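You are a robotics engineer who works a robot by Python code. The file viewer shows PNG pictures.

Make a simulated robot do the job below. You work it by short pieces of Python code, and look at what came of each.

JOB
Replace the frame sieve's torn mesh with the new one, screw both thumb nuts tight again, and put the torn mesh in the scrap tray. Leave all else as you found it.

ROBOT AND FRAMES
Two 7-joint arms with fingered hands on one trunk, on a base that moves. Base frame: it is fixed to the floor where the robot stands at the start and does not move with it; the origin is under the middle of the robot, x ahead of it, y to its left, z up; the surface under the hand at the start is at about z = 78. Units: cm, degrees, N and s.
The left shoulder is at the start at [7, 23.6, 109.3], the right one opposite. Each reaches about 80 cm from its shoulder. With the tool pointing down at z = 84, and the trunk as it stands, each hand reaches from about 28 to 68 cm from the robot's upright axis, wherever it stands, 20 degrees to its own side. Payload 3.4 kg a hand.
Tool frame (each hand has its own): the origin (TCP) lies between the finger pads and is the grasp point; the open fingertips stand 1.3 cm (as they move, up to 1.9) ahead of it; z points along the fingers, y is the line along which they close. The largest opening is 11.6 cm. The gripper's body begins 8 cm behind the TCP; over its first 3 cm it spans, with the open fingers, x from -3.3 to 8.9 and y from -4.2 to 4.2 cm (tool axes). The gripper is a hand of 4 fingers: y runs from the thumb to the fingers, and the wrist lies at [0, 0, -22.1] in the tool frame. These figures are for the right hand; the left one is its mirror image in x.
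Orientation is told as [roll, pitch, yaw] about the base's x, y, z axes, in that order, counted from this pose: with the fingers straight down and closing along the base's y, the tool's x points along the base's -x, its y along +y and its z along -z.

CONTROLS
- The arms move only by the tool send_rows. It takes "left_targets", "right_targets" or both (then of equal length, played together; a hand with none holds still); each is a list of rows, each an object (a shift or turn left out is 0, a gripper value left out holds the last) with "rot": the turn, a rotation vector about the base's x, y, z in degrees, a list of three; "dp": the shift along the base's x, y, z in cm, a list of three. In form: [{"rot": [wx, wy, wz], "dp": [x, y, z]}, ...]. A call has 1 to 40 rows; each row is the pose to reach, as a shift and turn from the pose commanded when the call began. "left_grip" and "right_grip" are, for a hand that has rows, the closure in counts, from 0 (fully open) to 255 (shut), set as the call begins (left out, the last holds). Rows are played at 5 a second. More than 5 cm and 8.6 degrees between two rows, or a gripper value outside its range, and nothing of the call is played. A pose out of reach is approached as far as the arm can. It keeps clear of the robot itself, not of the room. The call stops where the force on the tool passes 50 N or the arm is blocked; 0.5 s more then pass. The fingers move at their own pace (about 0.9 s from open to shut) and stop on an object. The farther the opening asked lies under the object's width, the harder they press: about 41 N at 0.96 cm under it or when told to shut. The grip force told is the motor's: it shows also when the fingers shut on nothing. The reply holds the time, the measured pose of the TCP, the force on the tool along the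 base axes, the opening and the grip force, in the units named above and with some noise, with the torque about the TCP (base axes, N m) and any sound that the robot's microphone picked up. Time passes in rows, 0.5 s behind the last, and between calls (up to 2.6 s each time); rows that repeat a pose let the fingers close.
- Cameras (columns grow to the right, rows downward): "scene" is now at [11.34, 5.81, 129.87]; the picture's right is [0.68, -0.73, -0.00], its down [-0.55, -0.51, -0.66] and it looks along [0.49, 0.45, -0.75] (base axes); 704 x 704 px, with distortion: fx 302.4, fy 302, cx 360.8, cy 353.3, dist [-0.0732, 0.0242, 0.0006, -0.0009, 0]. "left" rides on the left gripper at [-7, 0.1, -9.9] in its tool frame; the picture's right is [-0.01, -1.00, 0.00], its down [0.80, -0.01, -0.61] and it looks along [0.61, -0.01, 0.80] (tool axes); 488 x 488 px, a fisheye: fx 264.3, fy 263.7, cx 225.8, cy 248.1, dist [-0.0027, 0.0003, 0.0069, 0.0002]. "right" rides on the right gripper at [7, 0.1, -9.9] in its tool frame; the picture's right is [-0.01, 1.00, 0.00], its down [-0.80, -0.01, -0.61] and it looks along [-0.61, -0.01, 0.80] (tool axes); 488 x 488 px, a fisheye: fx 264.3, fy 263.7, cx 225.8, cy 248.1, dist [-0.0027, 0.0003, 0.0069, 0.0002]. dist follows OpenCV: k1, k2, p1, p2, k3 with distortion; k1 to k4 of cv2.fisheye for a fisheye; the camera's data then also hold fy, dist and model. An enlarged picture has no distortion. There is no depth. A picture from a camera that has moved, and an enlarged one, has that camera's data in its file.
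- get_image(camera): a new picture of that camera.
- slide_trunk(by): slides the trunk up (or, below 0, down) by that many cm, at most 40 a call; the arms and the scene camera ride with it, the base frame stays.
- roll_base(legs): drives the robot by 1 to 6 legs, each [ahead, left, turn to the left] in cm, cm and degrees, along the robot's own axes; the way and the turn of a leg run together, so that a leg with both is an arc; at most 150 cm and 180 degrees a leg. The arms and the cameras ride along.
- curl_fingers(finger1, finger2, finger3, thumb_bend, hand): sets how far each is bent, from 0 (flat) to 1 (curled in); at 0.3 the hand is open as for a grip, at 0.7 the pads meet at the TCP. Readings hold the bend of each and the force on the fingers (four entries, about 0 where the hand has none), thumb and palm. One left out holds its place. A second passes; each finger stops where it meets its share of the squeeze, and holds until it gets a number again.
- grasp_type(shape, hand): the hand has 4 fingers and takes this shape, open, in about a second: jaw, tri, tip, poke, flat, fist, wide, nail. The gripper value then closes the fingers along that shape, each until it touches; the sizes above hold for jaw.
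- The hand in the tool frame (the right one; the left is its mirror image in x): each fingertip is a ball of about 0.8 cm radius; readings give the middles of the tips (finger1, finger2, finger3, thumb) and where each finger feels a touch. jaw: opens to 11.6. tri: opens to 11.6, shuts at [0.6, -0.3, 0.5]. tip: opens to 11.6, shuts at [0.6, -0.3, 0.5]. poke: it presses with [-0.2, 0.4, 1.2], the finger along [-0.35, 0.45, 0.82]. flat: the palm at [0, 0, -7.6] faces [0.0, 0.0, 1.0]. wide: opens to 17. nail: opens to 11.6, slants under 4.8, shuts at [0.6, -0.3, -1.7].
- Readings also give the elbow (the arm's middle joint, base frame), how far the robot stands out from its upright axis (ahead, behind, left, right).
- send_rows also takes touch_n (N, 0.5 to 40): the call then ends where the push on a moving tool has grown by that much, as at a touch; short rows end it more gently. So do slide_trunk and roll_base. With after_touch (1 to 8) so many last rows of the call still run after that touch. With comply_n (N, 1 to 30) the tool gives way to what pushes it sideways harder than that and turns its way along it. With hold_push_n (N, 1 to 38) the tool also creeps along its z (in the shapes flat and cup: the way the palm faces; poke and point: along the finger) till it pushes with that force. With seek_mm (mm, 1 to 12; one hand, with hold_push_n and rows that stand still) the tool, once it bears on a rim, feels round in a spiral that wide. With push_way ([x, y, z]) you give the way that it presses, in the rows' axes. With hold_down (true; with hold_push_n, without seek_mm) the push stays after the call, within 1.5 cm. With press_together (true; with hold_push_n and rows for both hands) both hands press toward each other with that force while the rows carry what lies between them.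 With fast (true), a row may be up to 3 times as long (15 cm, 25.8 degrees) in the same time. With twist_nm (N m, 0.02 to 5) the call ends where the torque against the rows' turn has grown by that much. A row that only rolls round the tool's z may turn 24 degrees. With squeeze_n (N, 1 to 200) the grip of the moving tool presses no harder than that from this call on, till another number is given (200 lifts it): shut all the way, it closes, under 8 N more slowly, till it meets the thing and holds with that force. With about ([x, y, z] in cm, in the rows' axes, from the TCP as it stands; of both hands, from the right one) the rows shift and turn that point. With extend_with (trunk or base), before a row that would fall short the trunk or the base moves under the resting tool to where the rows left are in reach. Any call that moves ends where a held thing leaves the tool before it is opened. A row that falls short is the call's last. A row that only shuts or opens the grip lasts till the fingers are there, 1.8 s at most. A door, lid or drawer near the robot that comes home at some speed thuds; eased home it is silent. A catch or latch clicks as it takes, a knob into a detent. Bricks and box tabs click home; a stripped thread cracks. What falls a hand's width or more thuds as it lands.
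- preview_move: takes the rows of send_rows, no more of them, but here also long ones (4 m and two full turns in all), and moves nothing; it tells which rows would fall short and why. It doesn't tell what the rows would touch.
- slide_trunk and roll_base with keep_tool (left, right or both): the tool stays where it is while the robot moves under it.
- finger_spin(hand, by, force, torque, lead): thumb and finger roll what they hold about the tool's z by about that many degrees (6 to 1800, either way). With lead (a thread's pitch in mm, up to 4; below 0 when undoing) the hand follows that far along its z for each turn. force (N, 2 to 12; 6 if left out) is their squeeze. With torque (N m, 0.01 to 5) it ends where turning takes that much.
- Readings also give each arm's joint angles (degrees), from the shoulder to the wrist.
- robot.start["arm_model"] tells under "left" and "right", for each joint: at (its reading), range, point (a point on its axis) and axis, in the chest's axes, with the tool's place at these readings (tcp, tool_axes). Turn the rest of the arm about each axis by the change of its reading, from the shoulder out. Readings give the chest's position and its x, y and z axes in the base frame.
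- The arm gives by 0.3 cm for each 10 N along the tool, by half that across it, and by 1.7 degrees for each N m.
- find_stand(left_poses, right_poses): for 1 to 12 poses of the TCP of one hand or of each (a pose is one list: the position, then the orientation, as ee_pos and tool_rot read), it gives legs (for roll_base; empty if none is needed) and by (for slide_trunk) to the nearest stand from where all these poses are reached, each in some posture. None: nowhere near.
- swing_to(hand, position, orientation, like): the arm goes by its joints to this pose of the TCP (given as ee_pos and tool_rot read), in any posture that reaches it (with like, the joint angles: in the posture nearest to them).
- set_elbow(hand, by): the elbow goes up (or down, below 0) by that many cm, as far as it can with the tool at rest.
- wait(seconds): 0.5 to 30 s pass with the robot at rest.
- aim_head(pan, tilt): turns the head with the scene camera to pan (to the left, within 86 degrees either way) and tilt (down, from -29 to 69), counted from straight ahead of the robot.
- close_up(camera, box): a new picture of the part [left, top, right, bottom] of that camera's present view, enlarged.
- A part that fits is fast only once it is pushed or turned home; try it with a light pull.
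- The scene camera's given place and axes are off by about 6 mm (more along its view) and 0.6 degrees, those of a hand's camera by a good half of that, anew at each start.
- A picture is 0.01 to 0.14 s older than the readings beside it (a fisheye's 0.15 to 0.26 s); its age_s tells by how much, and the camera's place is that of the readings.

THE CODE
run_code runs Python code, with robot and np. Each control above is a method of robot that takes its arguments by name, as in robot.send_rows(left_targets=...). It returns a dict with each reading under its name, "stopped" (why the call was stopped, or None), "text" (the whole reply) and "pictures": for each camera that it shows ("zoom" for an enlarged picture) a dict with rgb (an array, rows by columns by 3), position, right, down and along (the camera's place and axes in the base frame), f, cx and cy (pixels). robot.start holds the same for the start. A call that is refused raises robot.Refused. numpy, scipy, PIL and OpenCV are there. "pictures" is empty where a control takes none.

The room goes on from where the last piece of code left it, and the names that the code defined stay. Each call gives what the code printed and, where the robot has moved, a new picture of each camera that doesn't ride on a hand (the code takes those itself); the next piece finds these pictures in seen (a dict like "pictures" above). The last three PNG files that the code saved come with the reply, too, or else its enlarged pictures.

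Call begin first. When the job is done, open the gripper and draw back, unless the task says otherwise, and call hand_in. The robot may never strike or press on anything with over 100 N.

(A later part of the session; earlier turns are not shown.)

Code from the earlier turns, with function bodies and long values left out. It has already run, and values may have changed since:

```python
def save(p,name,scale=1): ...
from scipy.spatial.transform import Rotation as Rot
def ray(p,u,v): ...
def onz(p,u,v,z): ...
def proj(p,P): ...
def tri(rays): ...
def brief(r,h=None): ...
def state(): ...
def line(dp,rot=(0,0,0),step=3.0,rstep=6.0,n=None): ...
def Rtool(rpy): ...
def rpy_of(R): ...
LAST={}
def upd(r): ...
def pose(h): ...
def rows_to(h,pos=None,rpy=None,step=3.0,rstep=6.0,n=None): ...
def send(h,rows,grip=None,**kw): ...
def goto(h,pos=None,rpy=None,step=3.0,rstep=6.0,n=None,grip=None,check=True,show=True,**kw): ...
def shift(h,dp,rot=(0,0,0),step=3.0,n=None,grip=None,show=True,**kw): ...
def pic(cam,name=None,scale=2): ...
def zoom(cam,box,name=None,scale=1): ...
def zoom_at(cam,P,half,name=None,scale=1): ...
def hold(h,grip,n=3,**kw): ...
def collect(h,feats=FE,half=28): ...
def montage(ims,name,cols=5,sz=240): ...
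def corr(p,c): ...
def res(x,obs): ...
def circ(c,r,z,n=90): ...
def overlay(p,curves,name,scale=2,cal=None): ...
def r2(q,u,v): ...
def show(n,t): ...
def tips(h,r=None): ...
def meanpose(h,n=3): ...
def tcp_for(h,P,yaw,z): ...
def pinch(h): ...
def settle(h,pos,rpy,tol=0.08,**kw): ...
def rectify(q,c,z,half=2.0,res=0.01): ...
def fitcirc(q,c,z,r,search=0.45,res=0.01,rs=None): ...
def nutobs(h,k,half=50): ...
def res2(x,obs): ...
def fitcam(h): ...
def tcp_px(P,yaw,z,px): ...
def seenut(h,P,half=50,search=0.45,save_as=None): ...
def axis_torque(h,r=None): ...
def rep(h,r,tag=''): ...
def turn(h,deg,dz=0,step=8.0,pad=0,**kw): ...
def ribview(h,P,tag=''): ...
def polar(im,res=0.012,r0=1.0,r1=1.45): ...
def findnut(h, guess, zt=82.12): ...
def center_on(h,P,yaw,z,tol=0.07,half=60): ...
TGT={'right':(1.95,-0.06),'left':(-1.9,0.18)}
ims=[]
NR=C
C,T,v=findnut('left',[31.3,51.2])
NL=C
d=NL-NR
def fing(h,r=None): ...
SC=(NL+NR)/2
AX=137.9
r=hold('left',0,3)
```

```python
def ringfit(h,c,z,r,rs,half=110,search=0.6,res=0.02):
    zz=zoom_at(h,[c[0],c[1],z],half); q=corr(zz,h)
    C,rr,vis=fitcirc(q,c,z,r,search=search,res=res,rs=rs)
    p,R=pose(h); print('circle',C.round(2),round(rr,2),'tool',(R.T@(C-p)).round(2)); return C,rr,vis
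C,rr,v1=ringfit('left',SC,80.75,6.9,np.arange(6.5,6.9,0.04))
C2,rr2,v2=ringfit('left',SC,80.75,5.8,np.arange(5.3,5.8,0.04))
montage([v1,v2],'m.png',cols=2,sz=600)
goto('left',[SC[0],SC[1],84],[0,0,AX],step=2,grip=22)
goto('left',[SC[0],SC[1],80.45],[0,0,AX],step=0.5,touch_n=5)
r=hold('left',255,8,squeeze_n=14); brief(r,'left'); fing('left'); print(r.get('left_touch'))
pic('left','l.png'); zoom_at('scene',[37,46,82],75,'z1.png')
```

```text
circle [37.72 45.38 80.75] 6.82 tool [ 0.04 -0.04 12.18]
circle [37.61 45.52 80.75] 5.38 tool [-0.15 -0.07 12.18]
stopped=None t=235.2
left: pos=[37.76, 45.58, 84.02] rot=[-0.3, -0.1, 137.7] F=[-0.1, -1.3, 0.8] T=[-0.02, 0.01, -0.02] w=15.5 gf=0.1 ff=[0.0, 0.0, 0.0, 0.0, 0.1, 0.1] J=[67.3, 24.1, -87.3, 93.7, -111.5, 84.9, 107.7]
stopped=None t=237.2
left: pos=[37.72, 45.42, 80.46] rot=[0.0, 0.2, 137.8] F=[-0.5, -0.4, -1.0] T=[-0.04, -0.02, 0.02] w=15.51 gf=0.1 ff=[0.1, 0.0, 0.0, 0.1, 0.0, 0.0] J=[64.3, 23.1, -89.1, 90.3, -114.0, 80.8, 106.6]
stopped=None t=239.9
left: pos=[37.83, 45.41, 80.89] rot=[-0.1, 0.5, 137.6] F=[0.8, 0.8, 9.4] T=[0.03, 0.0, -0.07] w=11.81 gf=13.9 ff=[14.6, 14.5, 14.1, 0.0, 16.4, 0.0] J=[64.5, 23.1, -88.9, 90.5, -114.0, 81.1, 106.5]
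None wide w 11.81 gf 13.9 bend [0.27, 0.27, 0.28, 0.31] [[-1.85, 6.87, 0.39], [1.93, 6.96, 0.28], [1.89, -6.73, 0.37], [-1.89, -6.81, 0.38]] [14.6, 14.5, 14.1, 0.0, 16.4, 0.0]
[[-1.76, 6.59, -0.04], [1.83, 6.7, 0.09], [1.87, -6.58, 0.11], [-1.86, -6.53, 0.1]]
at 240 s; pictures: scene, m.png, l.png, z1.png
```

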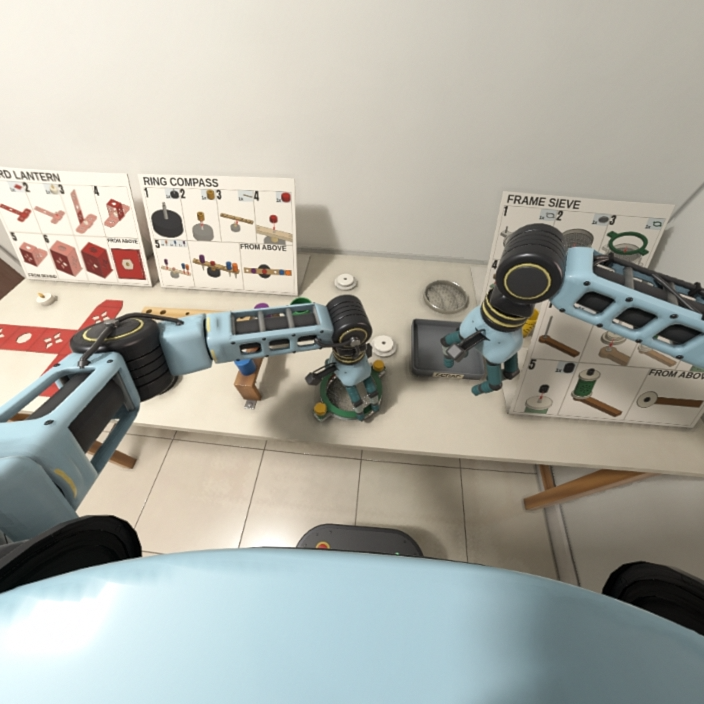

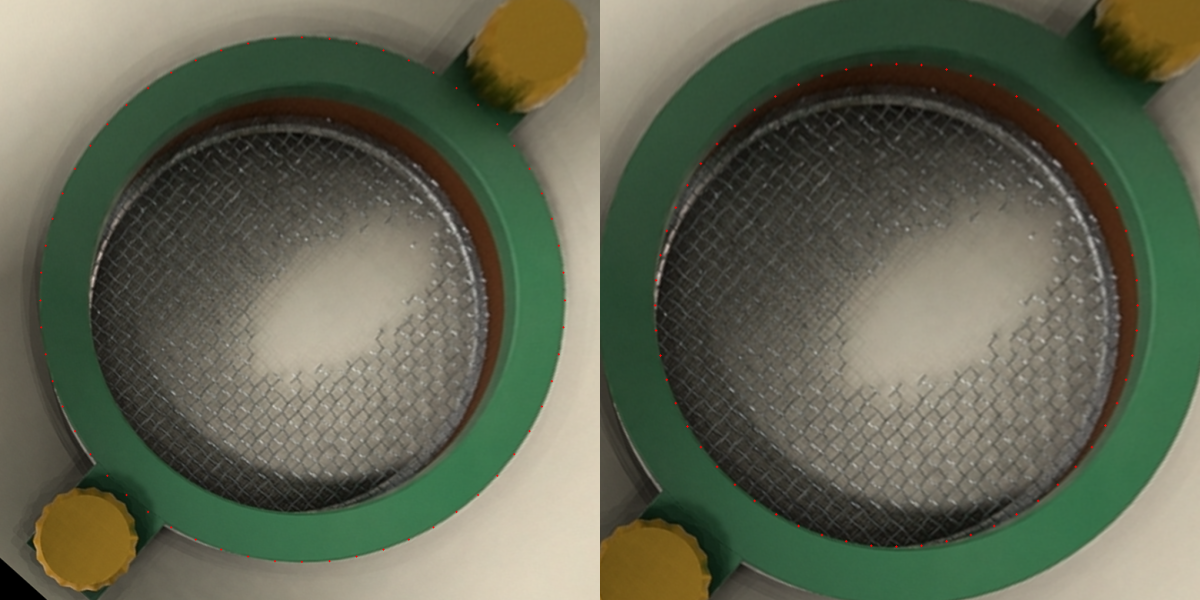

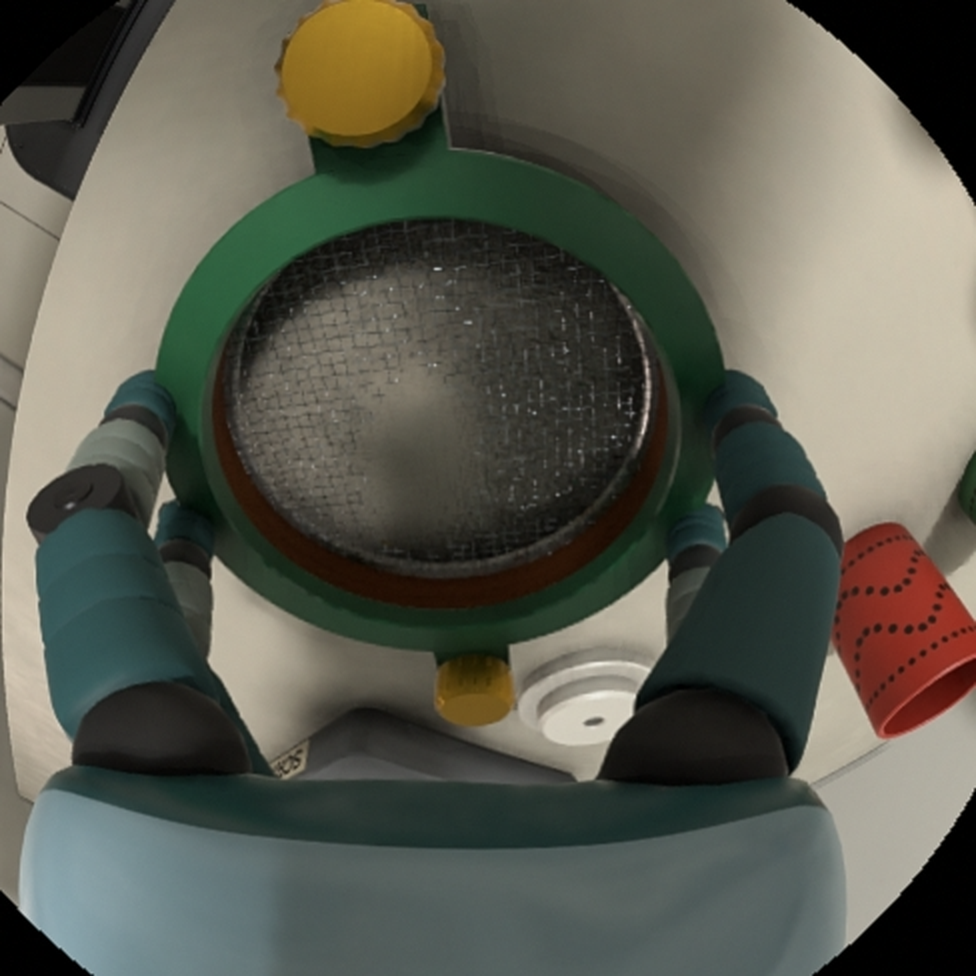

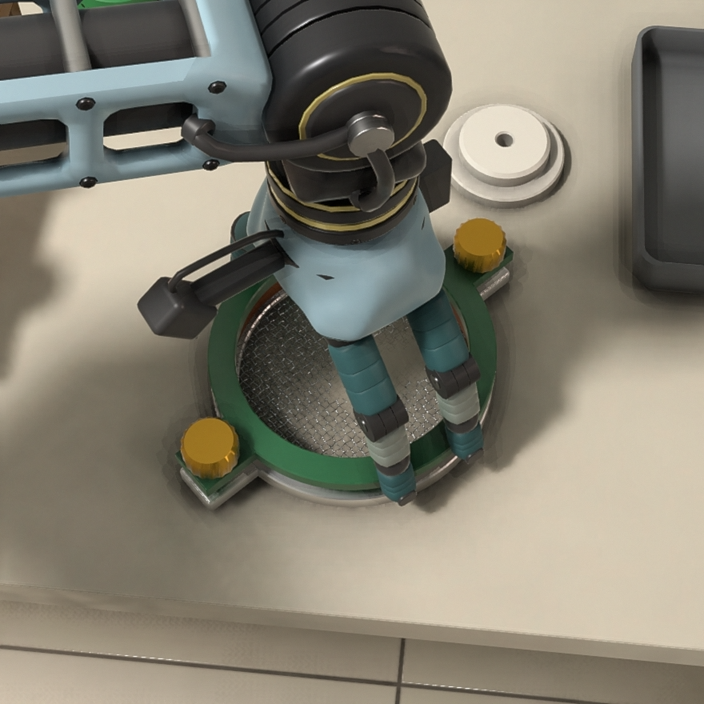

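```python
r=shift('left',[0,0,1.6],step=0.4); fing('left'); print(r.get('left_touch'))
r=upd(robot.wait(seconds=1)); print(r['left_mean force'])
p=pic('left','l.png'); q=corr(p,'left')
zt=82.12+pose('left')[0][2]-80.89
a=onz(q,360/2,72/2,zt); b=onz(q,475/2,700/2,zt); print(a,b)
A,_,v1=seenut('left',a,half=60,search=0.7); B,_,v2=seenut('left',b,half=41,search=0.7)
montage([v1,v2],'m.png',cols=2,sz=400)
d=A-B; print(np.linalg.norm(d),np.degrees(np.arctan2(d[1],d[0])),(A+B)/2)
```

```text
stopped=stopped in row 4 (left hand): the force on the tool passed its limit at 94 N (the readings are from after the stop); the commanded pose is now the measured one t=241.1
left: pos=[37.99, 45.37, 81.76] rot=[0.2, 0.4, 137.8] F=[0.2, 0.3, -0.2] T=[0.02, 0.02, 0.01] w=6.93 gf=13.8 ff=[0.0, 0.0, 0.1, 0.0, 0.1, 0.0] J=[65.4, 23.4, -88.0, 91.3, -112.9, 82.2, 106.6]
stopped in row 4 (left hand): the force on the tool passed its limit at 94 N (the readings are from after the stop); the commanded pose is now the measured one wide w 6.93 gf 13.8 bend [0.51, 0.51, 0.51, 0.37] [[-1.91, 3.52, 0.87], [1.9, 3.43, 0.91], [1.93, -3.41, 0.93], [-1.95, -4.2, 0.79]] [0.0, 0.0, 0.1, 0.0, 0.1, 0.0]
None
[0.09, -0.12, 0.18]
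[31.03448364 49.8711412  83.22      ] [44.05631299 40.90438277 83.22      ]
left nut world [31.02 50.03 83.22] r=1.1 tool [-8.17  1.06 -1.31]
left nut world [44.71 40.94 83.22] r=1.1 tool [ 8.07 -1.4  -1.16]
16.42442185416021 146.40995824758093 [37.86539832 45.48776199 83.22      ]
at 244 s; hardest force stop 94 N; pictures: scene, l.png, m.png
```

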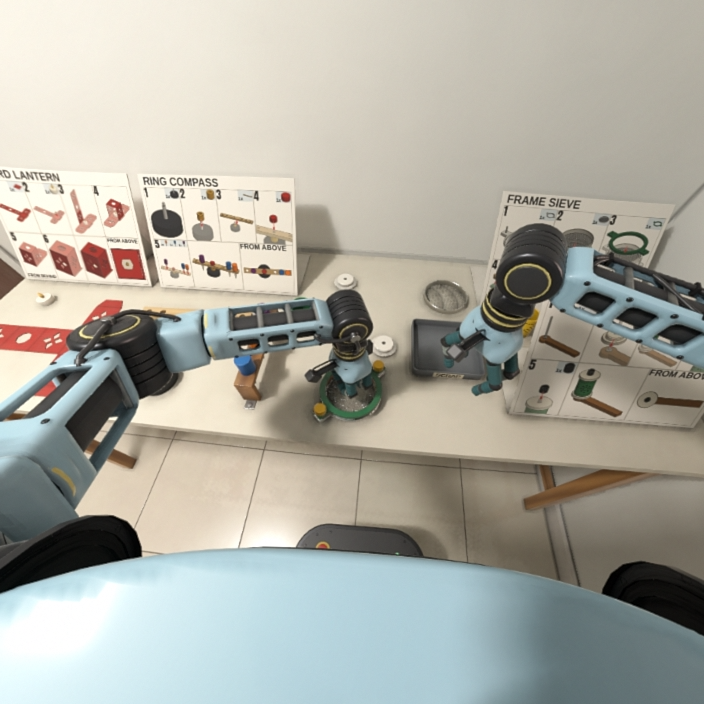

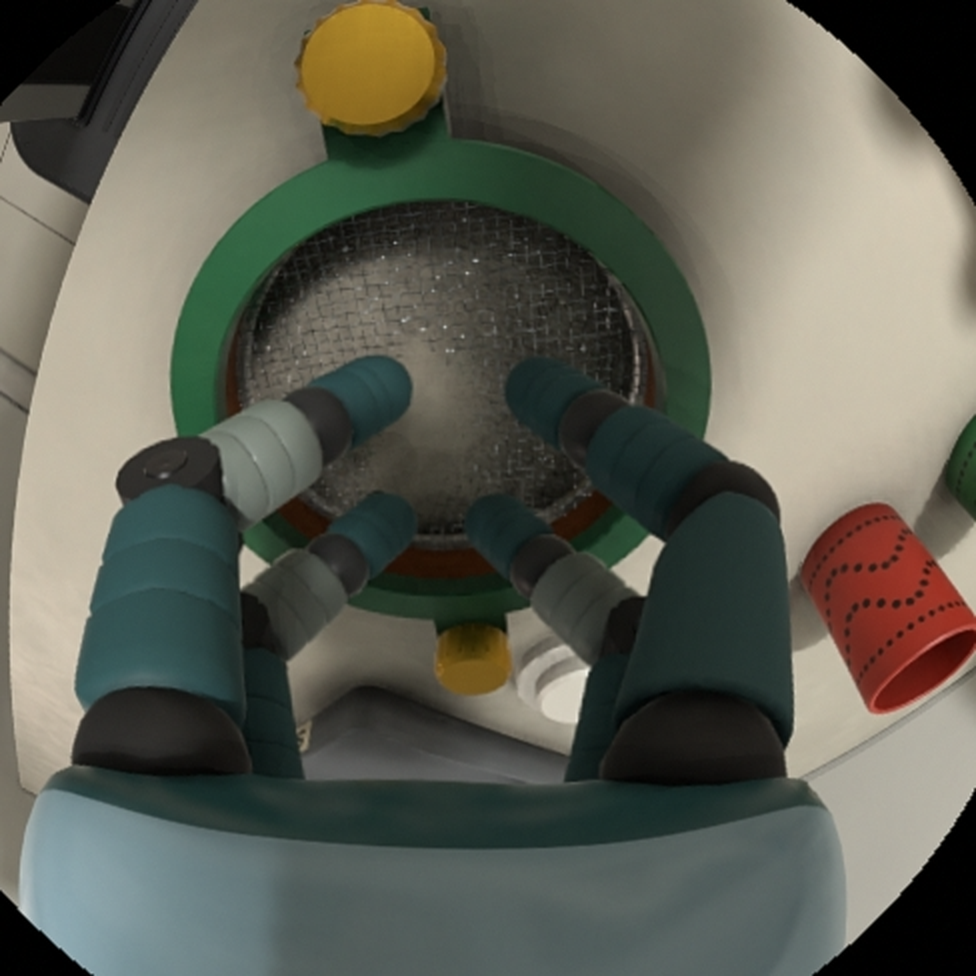

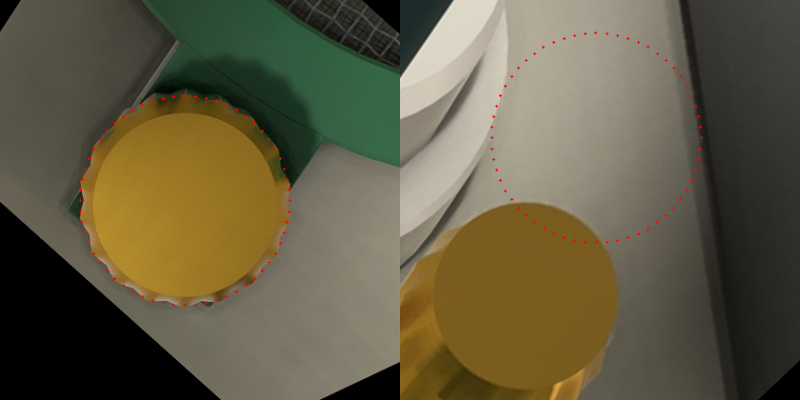

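```python
r=shift('left',[0,0,9],step=1,touch_n=15); fing('left')
upd(robot.grasp_type(shape='jaw',hand='left'))
goto('left',[33,55,98],[0,0,110],rstep=8,grip=150)
upd(robot.grasp_type(shape='jaw',hand='right'))
goto('right',[37,25,83],[0,0,10],rstep=8,grip=30); fing('right')
goto('right',[37,25,80.2],[0,0,10],step=1)
r=shift('right',[0,0,-1.5],step=0.08,touch_n=4); print(r.get('right_touch'))
r=shift('right',[0,0,-0.3],n=3); fing('right'); print(r.get('right_touch'))
for i in range(4):
    r=shift('right',[0.15,0.026,0],n=1,show=False); print(r['right_ee_pos'],r['right_ft_force'],r['right_fingertips'])
for i in range(3):
    r=upd(robot.wait(seconds=1)); print(r['right_ee_pos'],r['right_mean force'])
r=shift('right',[0,0,3],step=1)
```

```text
stopped=None t=247.6
left: pos=[37.72, 45.3, 90.9] rot=[-0.3, 0.6, 137.8] F=[0.6, 0.3, -0.7] T=[-0.04, 0.0, 0.0] w=0.0 gf=14.4 ff=[0.0, 0.1, 0.0, 0.1, 0.0, 0.0] J=[72.5, 25.4, -82.2, 99.0, -106.0, 92.1, 109.8]
None wide w 0.0 gf 14.4 bend [0.72, 0.71, 0.71, 0.71] [[-1.82, 0.34, 0.51], [1.91, 0.49, 0.53], [1.86, -0.45, 0.44], [-1.9, -0.6, 0.38]] [0.0, 0.1, 0.0, 0.1, 0.0, 0.0]
stopped=None t=250.1
left: pos=[33.11, 55.08, 98.15] rot=[0.0, 0.3, 110.1] F=[0.9, 0.0, 0.0] T=[0.02, -0.02, -0.02] w=4.48 gf=0.1 ff=[0.1, 0.0, 0.0, 0.0, 0.0, 0.0] J=[77.5, 47.6, -75.6, 117.0, -95.3, 97.9, 77.8]
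stopped=None t=252.9
right: pos=[36.96, 25.06, 83.12] rot=[0.2, 0.1, 10.3] F=[-0.1, 0.3, -1.0] T=[-0.06, -0.04, -0.01] w=10.26 gf=0.0 ff=[0.0, 0.0, 0.0, 0.0, 0.0, 0.0] J=[70.5, 47.3, -95.2, 113.1, 69.8, -77.5, -21.5]
None jaw w 10.26 gf 0.0 bend [0.35, 0.35, 0.35, 0.34] [[1.86, 5.87, 0.56], [-1.9, 5.9, 0.46], [-1.92, -5.89, 0.52], [1.76, -5.89, 0.55]] [0.0, 0.0, 0.0, 0.0, 0.0, 0.0]
stopped=None t=254.0
right: pos=[36.95, 24.8, 80.16] rot=[-0.3, 0.1, 9.6] F=[0.1, 0.0, 0.0] T=[0.01, 0.0, 0.02] w=10.26 gf=0.1 ff=[0.1, 0.0, 0.1, 0.0, 0.0, 0.0] J=[67.5, 45.6, -96.7, 109.7, 66.7, -74.7, -21.4]
stopped=stopped in row 16 (right hand): the force on the tool changed by as much as was asked; the commanded pose now lies on the row's line, as far along as the tool got t=257.6
right: pos=[37.06, 24.82, 79.23] rot=[-0.1, 0.1, 9.8] F=[0.0, -0.2, 2.5] T=[0.05, 0.02, 0.0] w=10.41 gf=0.0 ff=[0.5, 0.8, 0.3, 0.0, 0.3, 0.0] J=[66.5, 45.1, -97.0, 108.4, 65.8, -73.6, -21.7]
[[1.87, 5.9, 1.14], [-1.86, 5.93, 1.18], [-1.94, -5.98, 1.18], [1.97, -5.98, 1.2]]
stopped=None t=258.6
right: pos=[37.02, 24.9, 79.09] rot=[0.0, 0.0, 9.8] F=[-0.2, -1.4, 6.7] T=[0.18, 0.02, -0.03] w=10.17 gf=0.1 ff=[2.8, 2.1, 1.2, 0.0, 1.1, 0.0] J=[66.4, 45.1, -97.0, 108.3, 65.7, -73.4, -21.7]
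None jaw w 10.17 gf 0.1 bend [0.35, 0.34, 0.34, 0.35] [[1.86, 5.87, 0.56], [-1.83, 5.98, 0.45], [-1.95, -6.0, 0.35], [1.88, -5.85, 0.49]] [2.8, 2.1, 1.2, 0.0, 1.1, 0.0]
[[1.9, 6.15, 1.1], [-1.96, 6.16, 1.01], [-2.0, -5.93, 1.07], [1.7, -5.92, 1.09]]
[37.06, 24.93, 79.09] [-0.1, -1.8, 7.2] [[1.86, 5.87, 0.56], [-1.84, 5.94, 0.55], [-1.95, -6.0, 0.35], [1.94, -5.91, 0.45]]
[37.07, 24.87, 79.15] [-2.0, -0.9, 6.4] [[1.86, 5.87, 0.56], [-1.89, 5.9, 0.39], [-1.89, -5.82, 0.5], [1.98, -5.89, 0.48]]
[37.38, 24.95, 79.15] [-3.2, -0.3, 8.5] [[1.86, 5.87, 0.56], [-1.97, 6.05, 0.59], [-1.89, -5.82, 0.5], [1.8, -5.91, 0.46]]
[37.43, 24.96, 79.14] [-2.7, -0.5, 7.6] [[1.86, 5.87, 0.56], [-1.97, 6.05, 0.59], [-1.89, -5.82, 0.5], [1.8, -5.91, 0.46]]
[37.38, 24.94, 79.07] [-3.61, -0.85, 9.16]
[37.46, 25.11, 79.11] [-3.03, -0.16, 8.26]
[37.48, 25.08, 79.11] [-2.43, -0.35, 8.52]
stopped=None t=265.2
right: pos=[37.69, 25.17, 81.77] rot=[-0.1, 0.0, 9.8] F=[0.1, -0.4, -0.8] T=[0.02, 0.0, -0.02] w=10.23 gf=0.1 ff=[0.0, 0.0, 0.0, 0.1, 0.1, 0.0] J=[68.7, 45.9, -94.9, 110.2, 68.5, -76.7, -22.2]
at 265 s; pictures: scene
```

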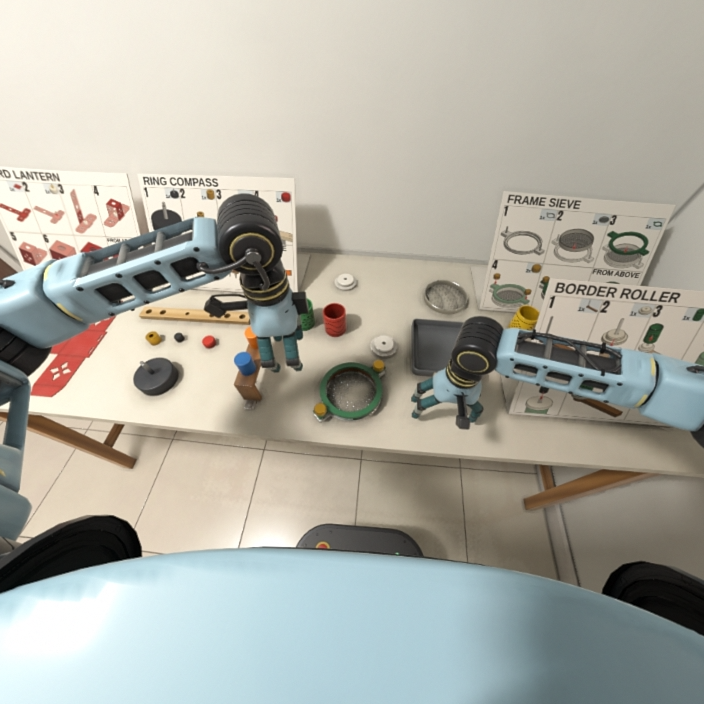

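```python
def G(w): return int(round(255*(1-w/11.6)))
ims=[]
goto('right',[40,28,92],[0,0,10],grip=G(4.2))
upd(robot.grasp_type(shape='tip',hand='right')); upd(robot.grasp_type(shape='tip',hand='left'))
AX=145
goto('right',tcp_for('right',[44.6,40.7],AX-180,88),[0,0,AX-180],rstep=8,grip=G(4.2))
C,T,v=findnut('right',[44.6,40.7]); NR=C; ims.append(v)
goto('left',tcp_for('left',[31.1,50.1],55,96),[0,0,55],rstep=8,grip=G(4.2))
goto('left',tcp_for('left',[31.1,50.1],AX-180,96),[0,0,AX-180],rstep=8)
goto('left',tcp_for('left',[31.1,50.1],AX-180,88),[0,0,AX-180],rstep=8)
C,T,v=findnut('left',[31.1,50.1]); NL=C; ims.append(v)
d=NL-NR; AX=np.degrees(np.arctan2(d[1],d[0])); print(np.linalg.norm(d),AX,(NL+NR)/2)
montage(ims,'m.png',cols=2,sz=400)
zoom_at('scene',[37,46,86],90,'z1.png')
```

```text
stopped=None t=266.6
right: pos=[39.84, 28.04, 92.2] rot=[-0.1, 0.0, 9.8] F=[-0.5, 0.3, 0.9] T=[0.0, 0.0, -0.02] w=3.69 gf=0.0 ff=[0.0, 0.1, 0.0, 0.0, 0.0, 0.0] J=[79.9, 42.1, -88.1, 110.0, 81.1, -88.0, -21.7]
stopped=None t=270.2
right: pos=[46.13, 39.56, 87.89] rot=[-0.1, -0.1, -35.0] F=[0.7, -0.7, 0.3] T=[0.01, -0.02, 0.04] w=3.94 gf=0.0 ff=[0.0, 0.0, 0.1, 0.1, 0.1, 0.0] J=[75.4, 13.4, -86.6, 72.8, 76.2, -85.8, 14.6]
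right nut world [44.54 40.71 82.12] r=1.1 tool [2.   0.03 5.75]
stopped=None t=273.2
left: pos=[29.89, 48.39, 96.01] rot=[0.2, 0.0, 55.2] F=[-0.4, -0.3, 0.8] T=[-0.02, -0.02, 0.02] w=4.09 gf=0.0 ff=[0.0, 0.0, 0.1, 0.0, 0.0, 0.0] J=[76.8, 38.4, -79.8, 121.8, -97.9, 97.1, 36.9]
stopped=None t=276.2
left: pos=[29.63, 51.24, 95.93] rot=[-0.3, 0.2, -35.1] F=[-0.3, -0.2, 0.6] T=[0.02, -0.01, -0.03] w=4.11 gf=0.1 ff=[0.0, 0.1, 0.0, 0.1, 0.1, 0.0] J=[78.3, 45.1, -82.3, 124.1, -97.1, 94.0, -57.1]
stopped=None t=277.3
left: pos=[29.65, 51.38, 88.0] rot=[0.0, 0.1, -35.0] F=[0.7, -0.1, 0.0] T=[-0.01, 0.0, 0.03] w=4.11 gf=0.0 ff=[0.0, 0.0, 0.0, 0.0, 0.1, 0.0] J=[70.6, 44.3, -89.1, 120.5, -108.5, 86.2, -58.5]
left nut world [30.98 50.02 82.12] r=1.1 tool [-1.88 -0.35  5.91]
16.448395058485183 145.52735750957507 [37.76  45.365 82.12 ]
at 278 s; pictures: scene, m.png, z1.png
```

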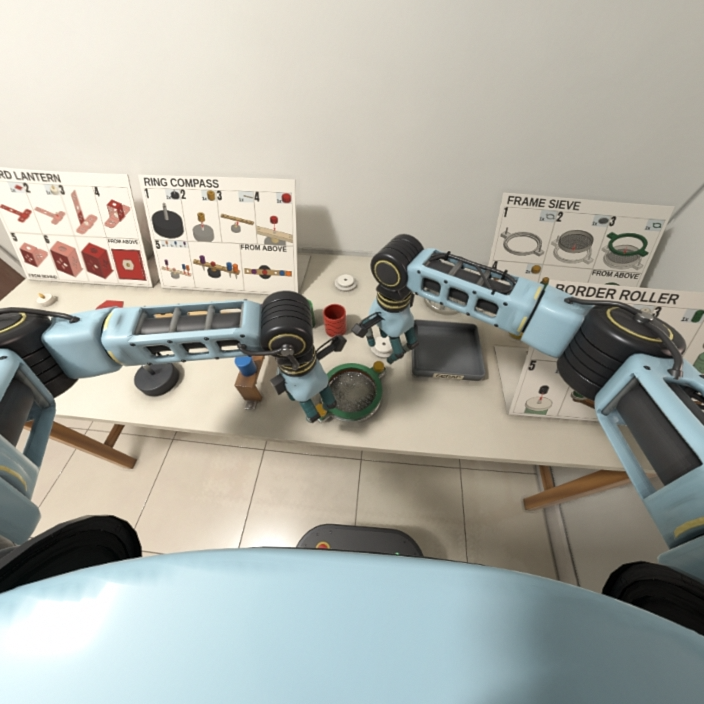

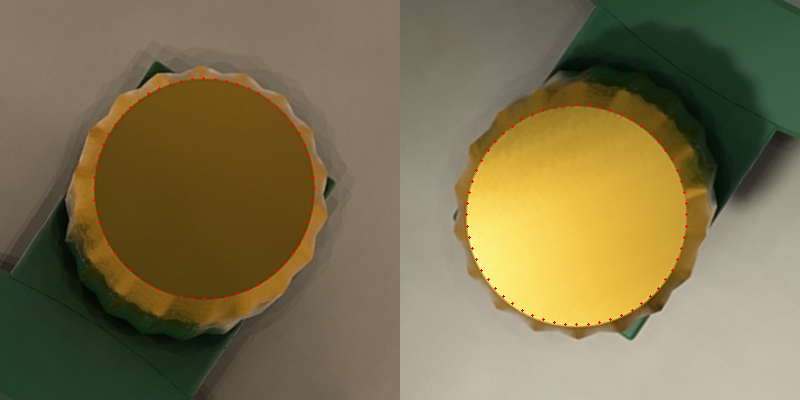

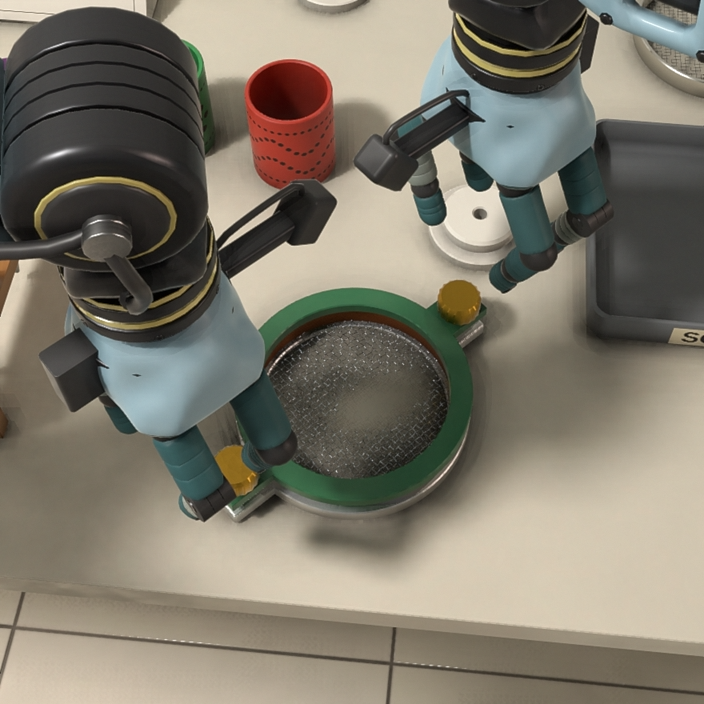

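```python
def engage(h,P,yaw,z,w=3.8):
    goto(h,tcp_for(h,P,yaw,84.3+(P[2]-82.12)),[0,0,yaw],step=1.5,grip=G(w),show=False)
    C,T,v=seenut(h,P)
    e=np.array([T[0]-TGT[h][0],T[1]-TGT[h][1],0]); dp=pose(h)[1]@e; dp[2]=z-pose(h)[0][2]
    r=shift(h,dp,step=0.4,touch_n=6,show=False)
    if r['stopped']: print('STOP',r['stopped']); return None
    return center_on(h,C,yaw,z,tol=0.1)
NR=engage('right',NR,AX-180,81.85)
NL=engage('left',NL,AX-180,81.85)
for w in [2.9,2.5,2.2]:
    r=upd(robot.send_rows(left_targets=[dict(dp=[0,0,0])]*4,right_targets=[dict(dp=[0,0,0])]*4,left_grip=G(w),right_grip=G(w),squeeze_n=200))
    for h in ['left','right']:
        print(w,h,r[h+'_mean force'],r.get(h+'_touch'),end=' '); fing(h)
zoom_at('right',NR,70,'o0.png',2); zoom_at('left',NL,70,'o1.png',2)
```

```text
right nut world [44.47 40.76 82.12] r=1.1 tool [2.13 0.09 2.2 ]
right nut world [44.32 40.67 82.12] r=1.1 tool [ 1.99 -0.35 -0.29]
right nut world [44.41 40.71 82.12] r=1.1 tool [ 1.98  0.1  -0.31]
right nut world [44.52 40.67 82.12] r=1.1 tool [ 1.71 -0.21 -0.17]
left nut world [30.92 50.08 82.12] r=1.1 tool [-1.72  0.42  2.41]
left nut world [30.74 50.13 82.12] r=1.1 tool [-1.78 -0.1  -0.51]
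left nut world [30.82 50.   82.12] r=1.1 tool [-1.93  0.19 -0.22]
2.9 left [0.18, 0.18, -0.21] None None tip w 2.92 gf 0.0 bend [0.6, 0.6, 0.6, 0.6] [[-1.92, 2.35, 0.52], [1.95, 2.27, 0.48], [1.88, -2.21, 0.54], [-1.81, -2.3, 0.49]] [0.0, 0.1, 0.0, 0.0, 0.1, 0.1]
2.9 right [-0.02, -0.07, 0.19] None None tip w 2.79 gf 0.1 bend [0.6, 0.6, 0.6, 0.61] [[1.86, 2.3, 0.5], [-1.89, 2.13, 0.55], [-1.88, -2.16, 0.43], [1.78, -2.15, 0.47]] [0.0, 0.1, 0.0, 0.0, 0.0, 0.0]
2.5 left [-0.15, 0.14, 0.43] [[-1.85, 1.23, 0.41], None, None, [-1.85, -1.32, 0.4]] None tip w 2.22 gf 0.6 bend [0.64, 0.65, 0.65, 0.62] [[-1.86, 1.85, 0.42], [1.89, 1.59, 0.44], [1.92, -1.67, 0.35], [-1.93, -1.9, 0.43]] [0.6, 0.0, 0.1, 0.0, 0.8, 0.0]
2.5 right [0.09, 0.23, 0.22] [[1.93, 1.19, 0.41], None, None, [1.78, -1.29, 0.44]] None tip w 2.02 gf 0.7 bend [0.63, 0.64, 0.64, 0.63] [[1.9, 1.8, 0.36], [-1.95, 1.74, 0.41], [-1.87, -1.74, 0.47], [1.7, -1.82, 0.51]] [0.6, 0.0, 0.0, 0.1, 0.6, 0.0]
2.2 left [-0.25, 0.1, 0.44] [[-1.9, 1.23, 0.43], None, None, [-1.9, -1.3, 0.37]] None tip w 2.03 gf 0.1 bend [0.63, 0.65, 0.65, 0.62] [[-1.86, 1.85, 0.42], [1.89, 1.59, 0.44], [1.92, -1.67, 0.35], [-1.93, -1.9, 0.43]] [0.6, 0.1, 0.0, 0.0, 0.6, 0.0]
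2.2 right [-0.26, 0.11, 0.3] [[1.92, 1.2, 0.5], None, None, None] None tip w 2.19 gf 0.1 bend [0.63, 0.63, 0.64, 0.62] [[1.89, 1.79, 0.49], [-1.9, 1.74, 0.41], [-1.87, -1.74, 0.47], [1.77, -1.85, 0.45]] [0.3, 0.0, 0.1, 0.0, 0.1, 0.0]
at 295 s; pictures: scene, o0.png, o1.png
```

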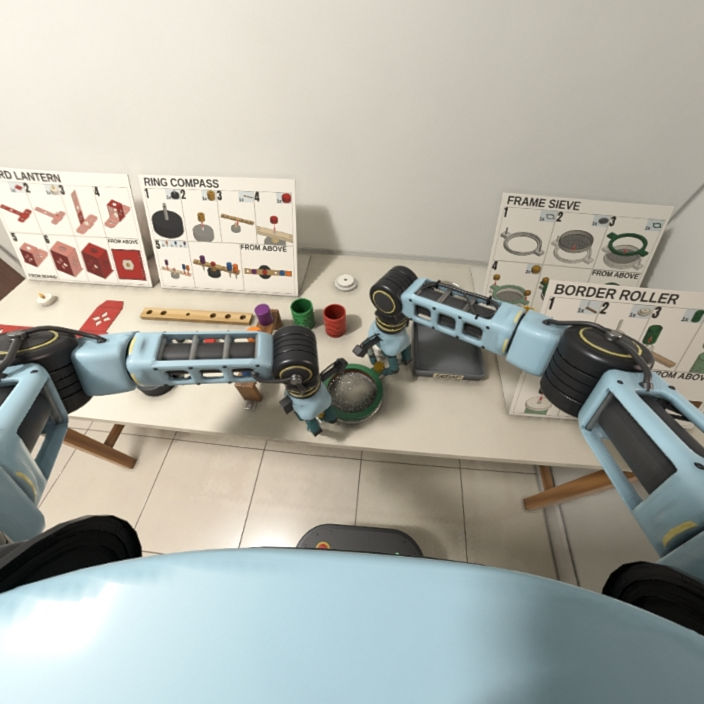

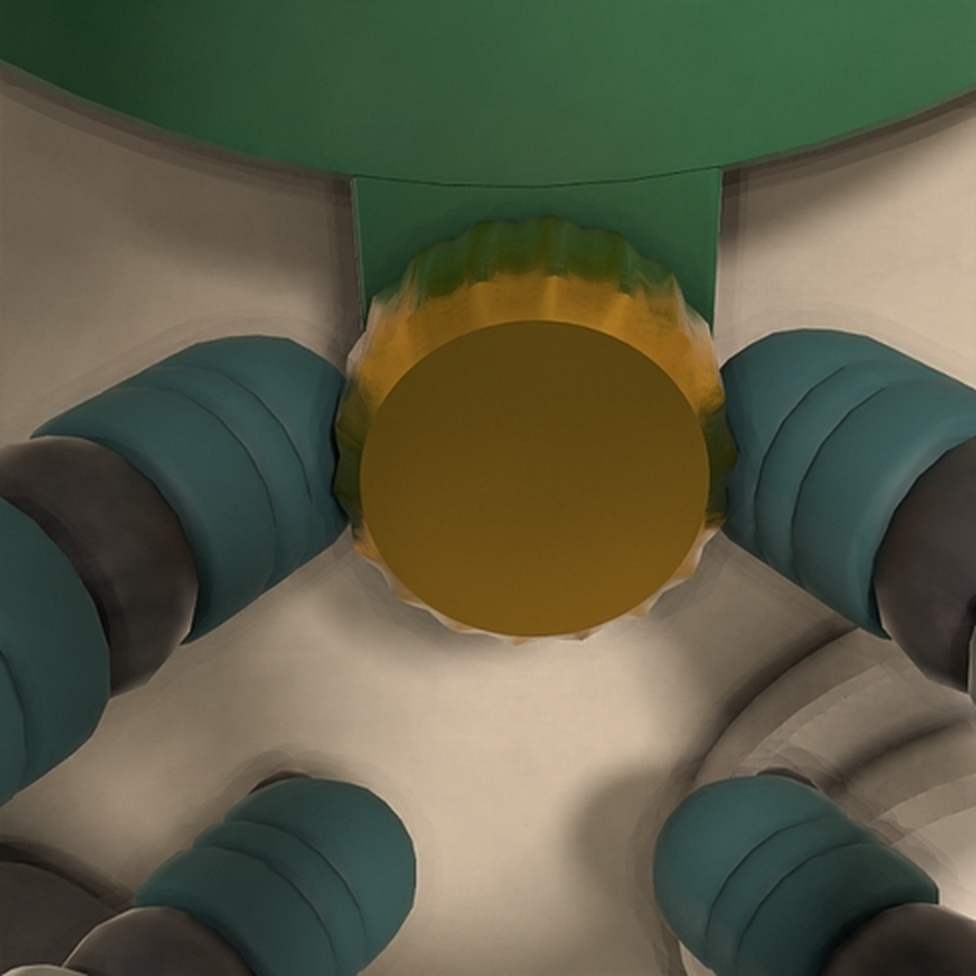

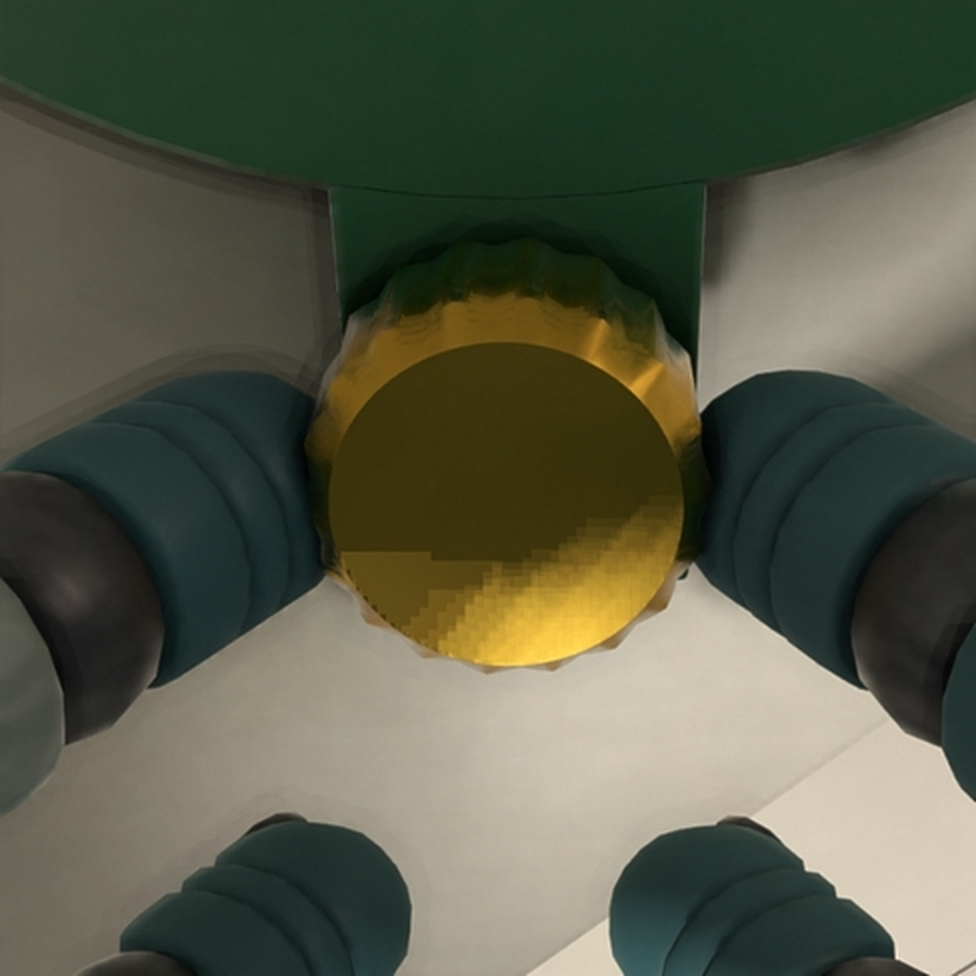

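```python
Z=[dict(dp=[0,0,0])]
def both(lrows,rrows,lg=None,rg=None,**kw):
    a=dict(left_targets=lrows,right_targets=rrows)
    if lg is not None: a['left_grip']=int(lg)
    if rg is not None: a['right_grip']=int(rg)
    return upd(robot.send_rows(**a,**kw))
def st(r=None):
    r=r or LAST
    for h in ['left','right']:
        print(' ',h,'pinch',pinch(h).round(2),'rot',r[h+'_tool_rot'],'F',r.get(h+'_mean force',r[h+'_ft_force']),'Tz %.3f'%axis_torque(h,r),'w',r[h+'_width'],'gf',r[h+'_finger_force'],'ff',r[h+'_finger forces'][:5],'tips',[r[h+'_fingertips'][i] for i in (0,3)],'touch',r.get(h+'_touch'))
    if r['stopped']: print('  STOP',r['stopped'])
    for l in r['text'].split('\n'):
        if any(k in l for k in ('sound','heard','click','thud','crack')): print('  ',l)
r=both(Z*5,Z*5,G(1.75),G(1.75)); st()
def rigid_rows(h,c0,c1,ang,n,dz=0):
    p=pose(h)[0]; rows=[]
    for i in range(1,n+1):
        f=i/n; Rz=Rot.from_euler('z',ang*f,degrees=True).as_matrix()
        c=np.array([*(np.array(c0[:2])*(1-f)+np.array(c1[:2])*f),0.]); q=c+Rz@(p-np.array([c0[0],c0[1],0.]))+[0,0,dz*f]
        rows.append(dict(dp=(q-p).tolist(),rot=[0,0,ang*f]))
    return rows
c0=(pinch('left')+pinch('right'))/2; d=pinch('left')-pinch('right'); a0=np.degrees(np.arctan2(d[1],d[0])); print(c0,a0,np.linalg.norm(d))
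cT=np.array([36.3,47.75]); cm=(c0[:2]+cT)/2; ang=(109.8-a0)/2
Lr,Rr=rigid_rows('left',c0,cm,ang,10),rigid_rows('right',c0,cm,ang,10)
print(robot.preview_move(left_targets=Lr,right_targets=Rr)['text'])
r=both(Lr+[Lr[-1]]*2,Rr+[Rr[-1]]*2,touch_n=10); st()
zoom_at('right',pinch('right'),70,'o0.png',2); zoom_at('left',pinch('left'),70,'o1.png',2)
```

```text
left pinch [30.69 49.86 81.45] rot [0.0, 0.1, -34.6] F [-0.51, 0.02, 0.25] Tz 0.035 w 1.63 gf 2.2 ff [2.9, 0.0, 0.0, 0.1, 2.9] tips [[-1.98, 1.76, 0.44], [-1.87, -1.78, 0.41]] touch [[-1.88, 1.32, 0.47], None, None, [-1.92, -1.33, 0.44]]
  right pinch [44.59 40.51 81.37] rot [-0.1, -0.2, -34.4] F [0.28, 0.0, 0.03] Tz 0.013 w 1.92 gf 9.3 ff [7.8, 0.0, 0.0, 0.0, 7.7] tips [[1.85, 1.6, 0.4], [1.78, -1.72, 0.45]] touch [[1.9, 1.2, 0.36], None, None, [1.77, -1.22, 0.4]]
[37.64322824 45.1867199  81.41002788] 146.07346488125754 16.751918019402112
every row is in reach
left fingertips at the last pose, as now bent (base frame): [[33.0, 54.2, 81.5], [30.1, 56.7, 81.6], [28.6, 55.6, 81.6], [30.2, 52.0, 81.5]]
right fingertips at the last pose, as now bent (base frame): [[43.3, 40.8, 81.4], [44.9, 37.3, 81.7], [43.8, 36.5, 81.8], [40.7, 38.8, 81.4]]
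  left pinch [31.2  52.21 81.44] rot [-0.2, -0.2, -47.0] F [-0.51, 0.02, 0.25] Tz 0.037 w 1.91 gf 0.0 ff [0.0, 0.0, 0.0, 0.1, 0.1] tips [[-1.89, 1.59, 0.42], [-1.94, -1.65, 0.39]] touch [[-1.88, 1.32, 0.47], None, None, [-1.92, -1.33, 0.44]]
  right pinch [42.86 40.08 81.46] rot [0.2, 0.1, -46.5] F [0.28, 0.0, 0.03] Tz 0.024 w 1.5 gf 1.0 ff [0.2, 0.0, 0.1, 0.0, 0.3] tips [[1.89, 1.51, 0.54], [1.83, -1.56, 0.53]] touch [[1.9, 1.2, 0.36], None, None, [1.77, -1.22, 0.4]]
  STOP stopped in row 9 (left hand): the held thing left the tool; the commanded pose is now the measured one
at 300 s; pictures: scene, o0.png, o1.png
```

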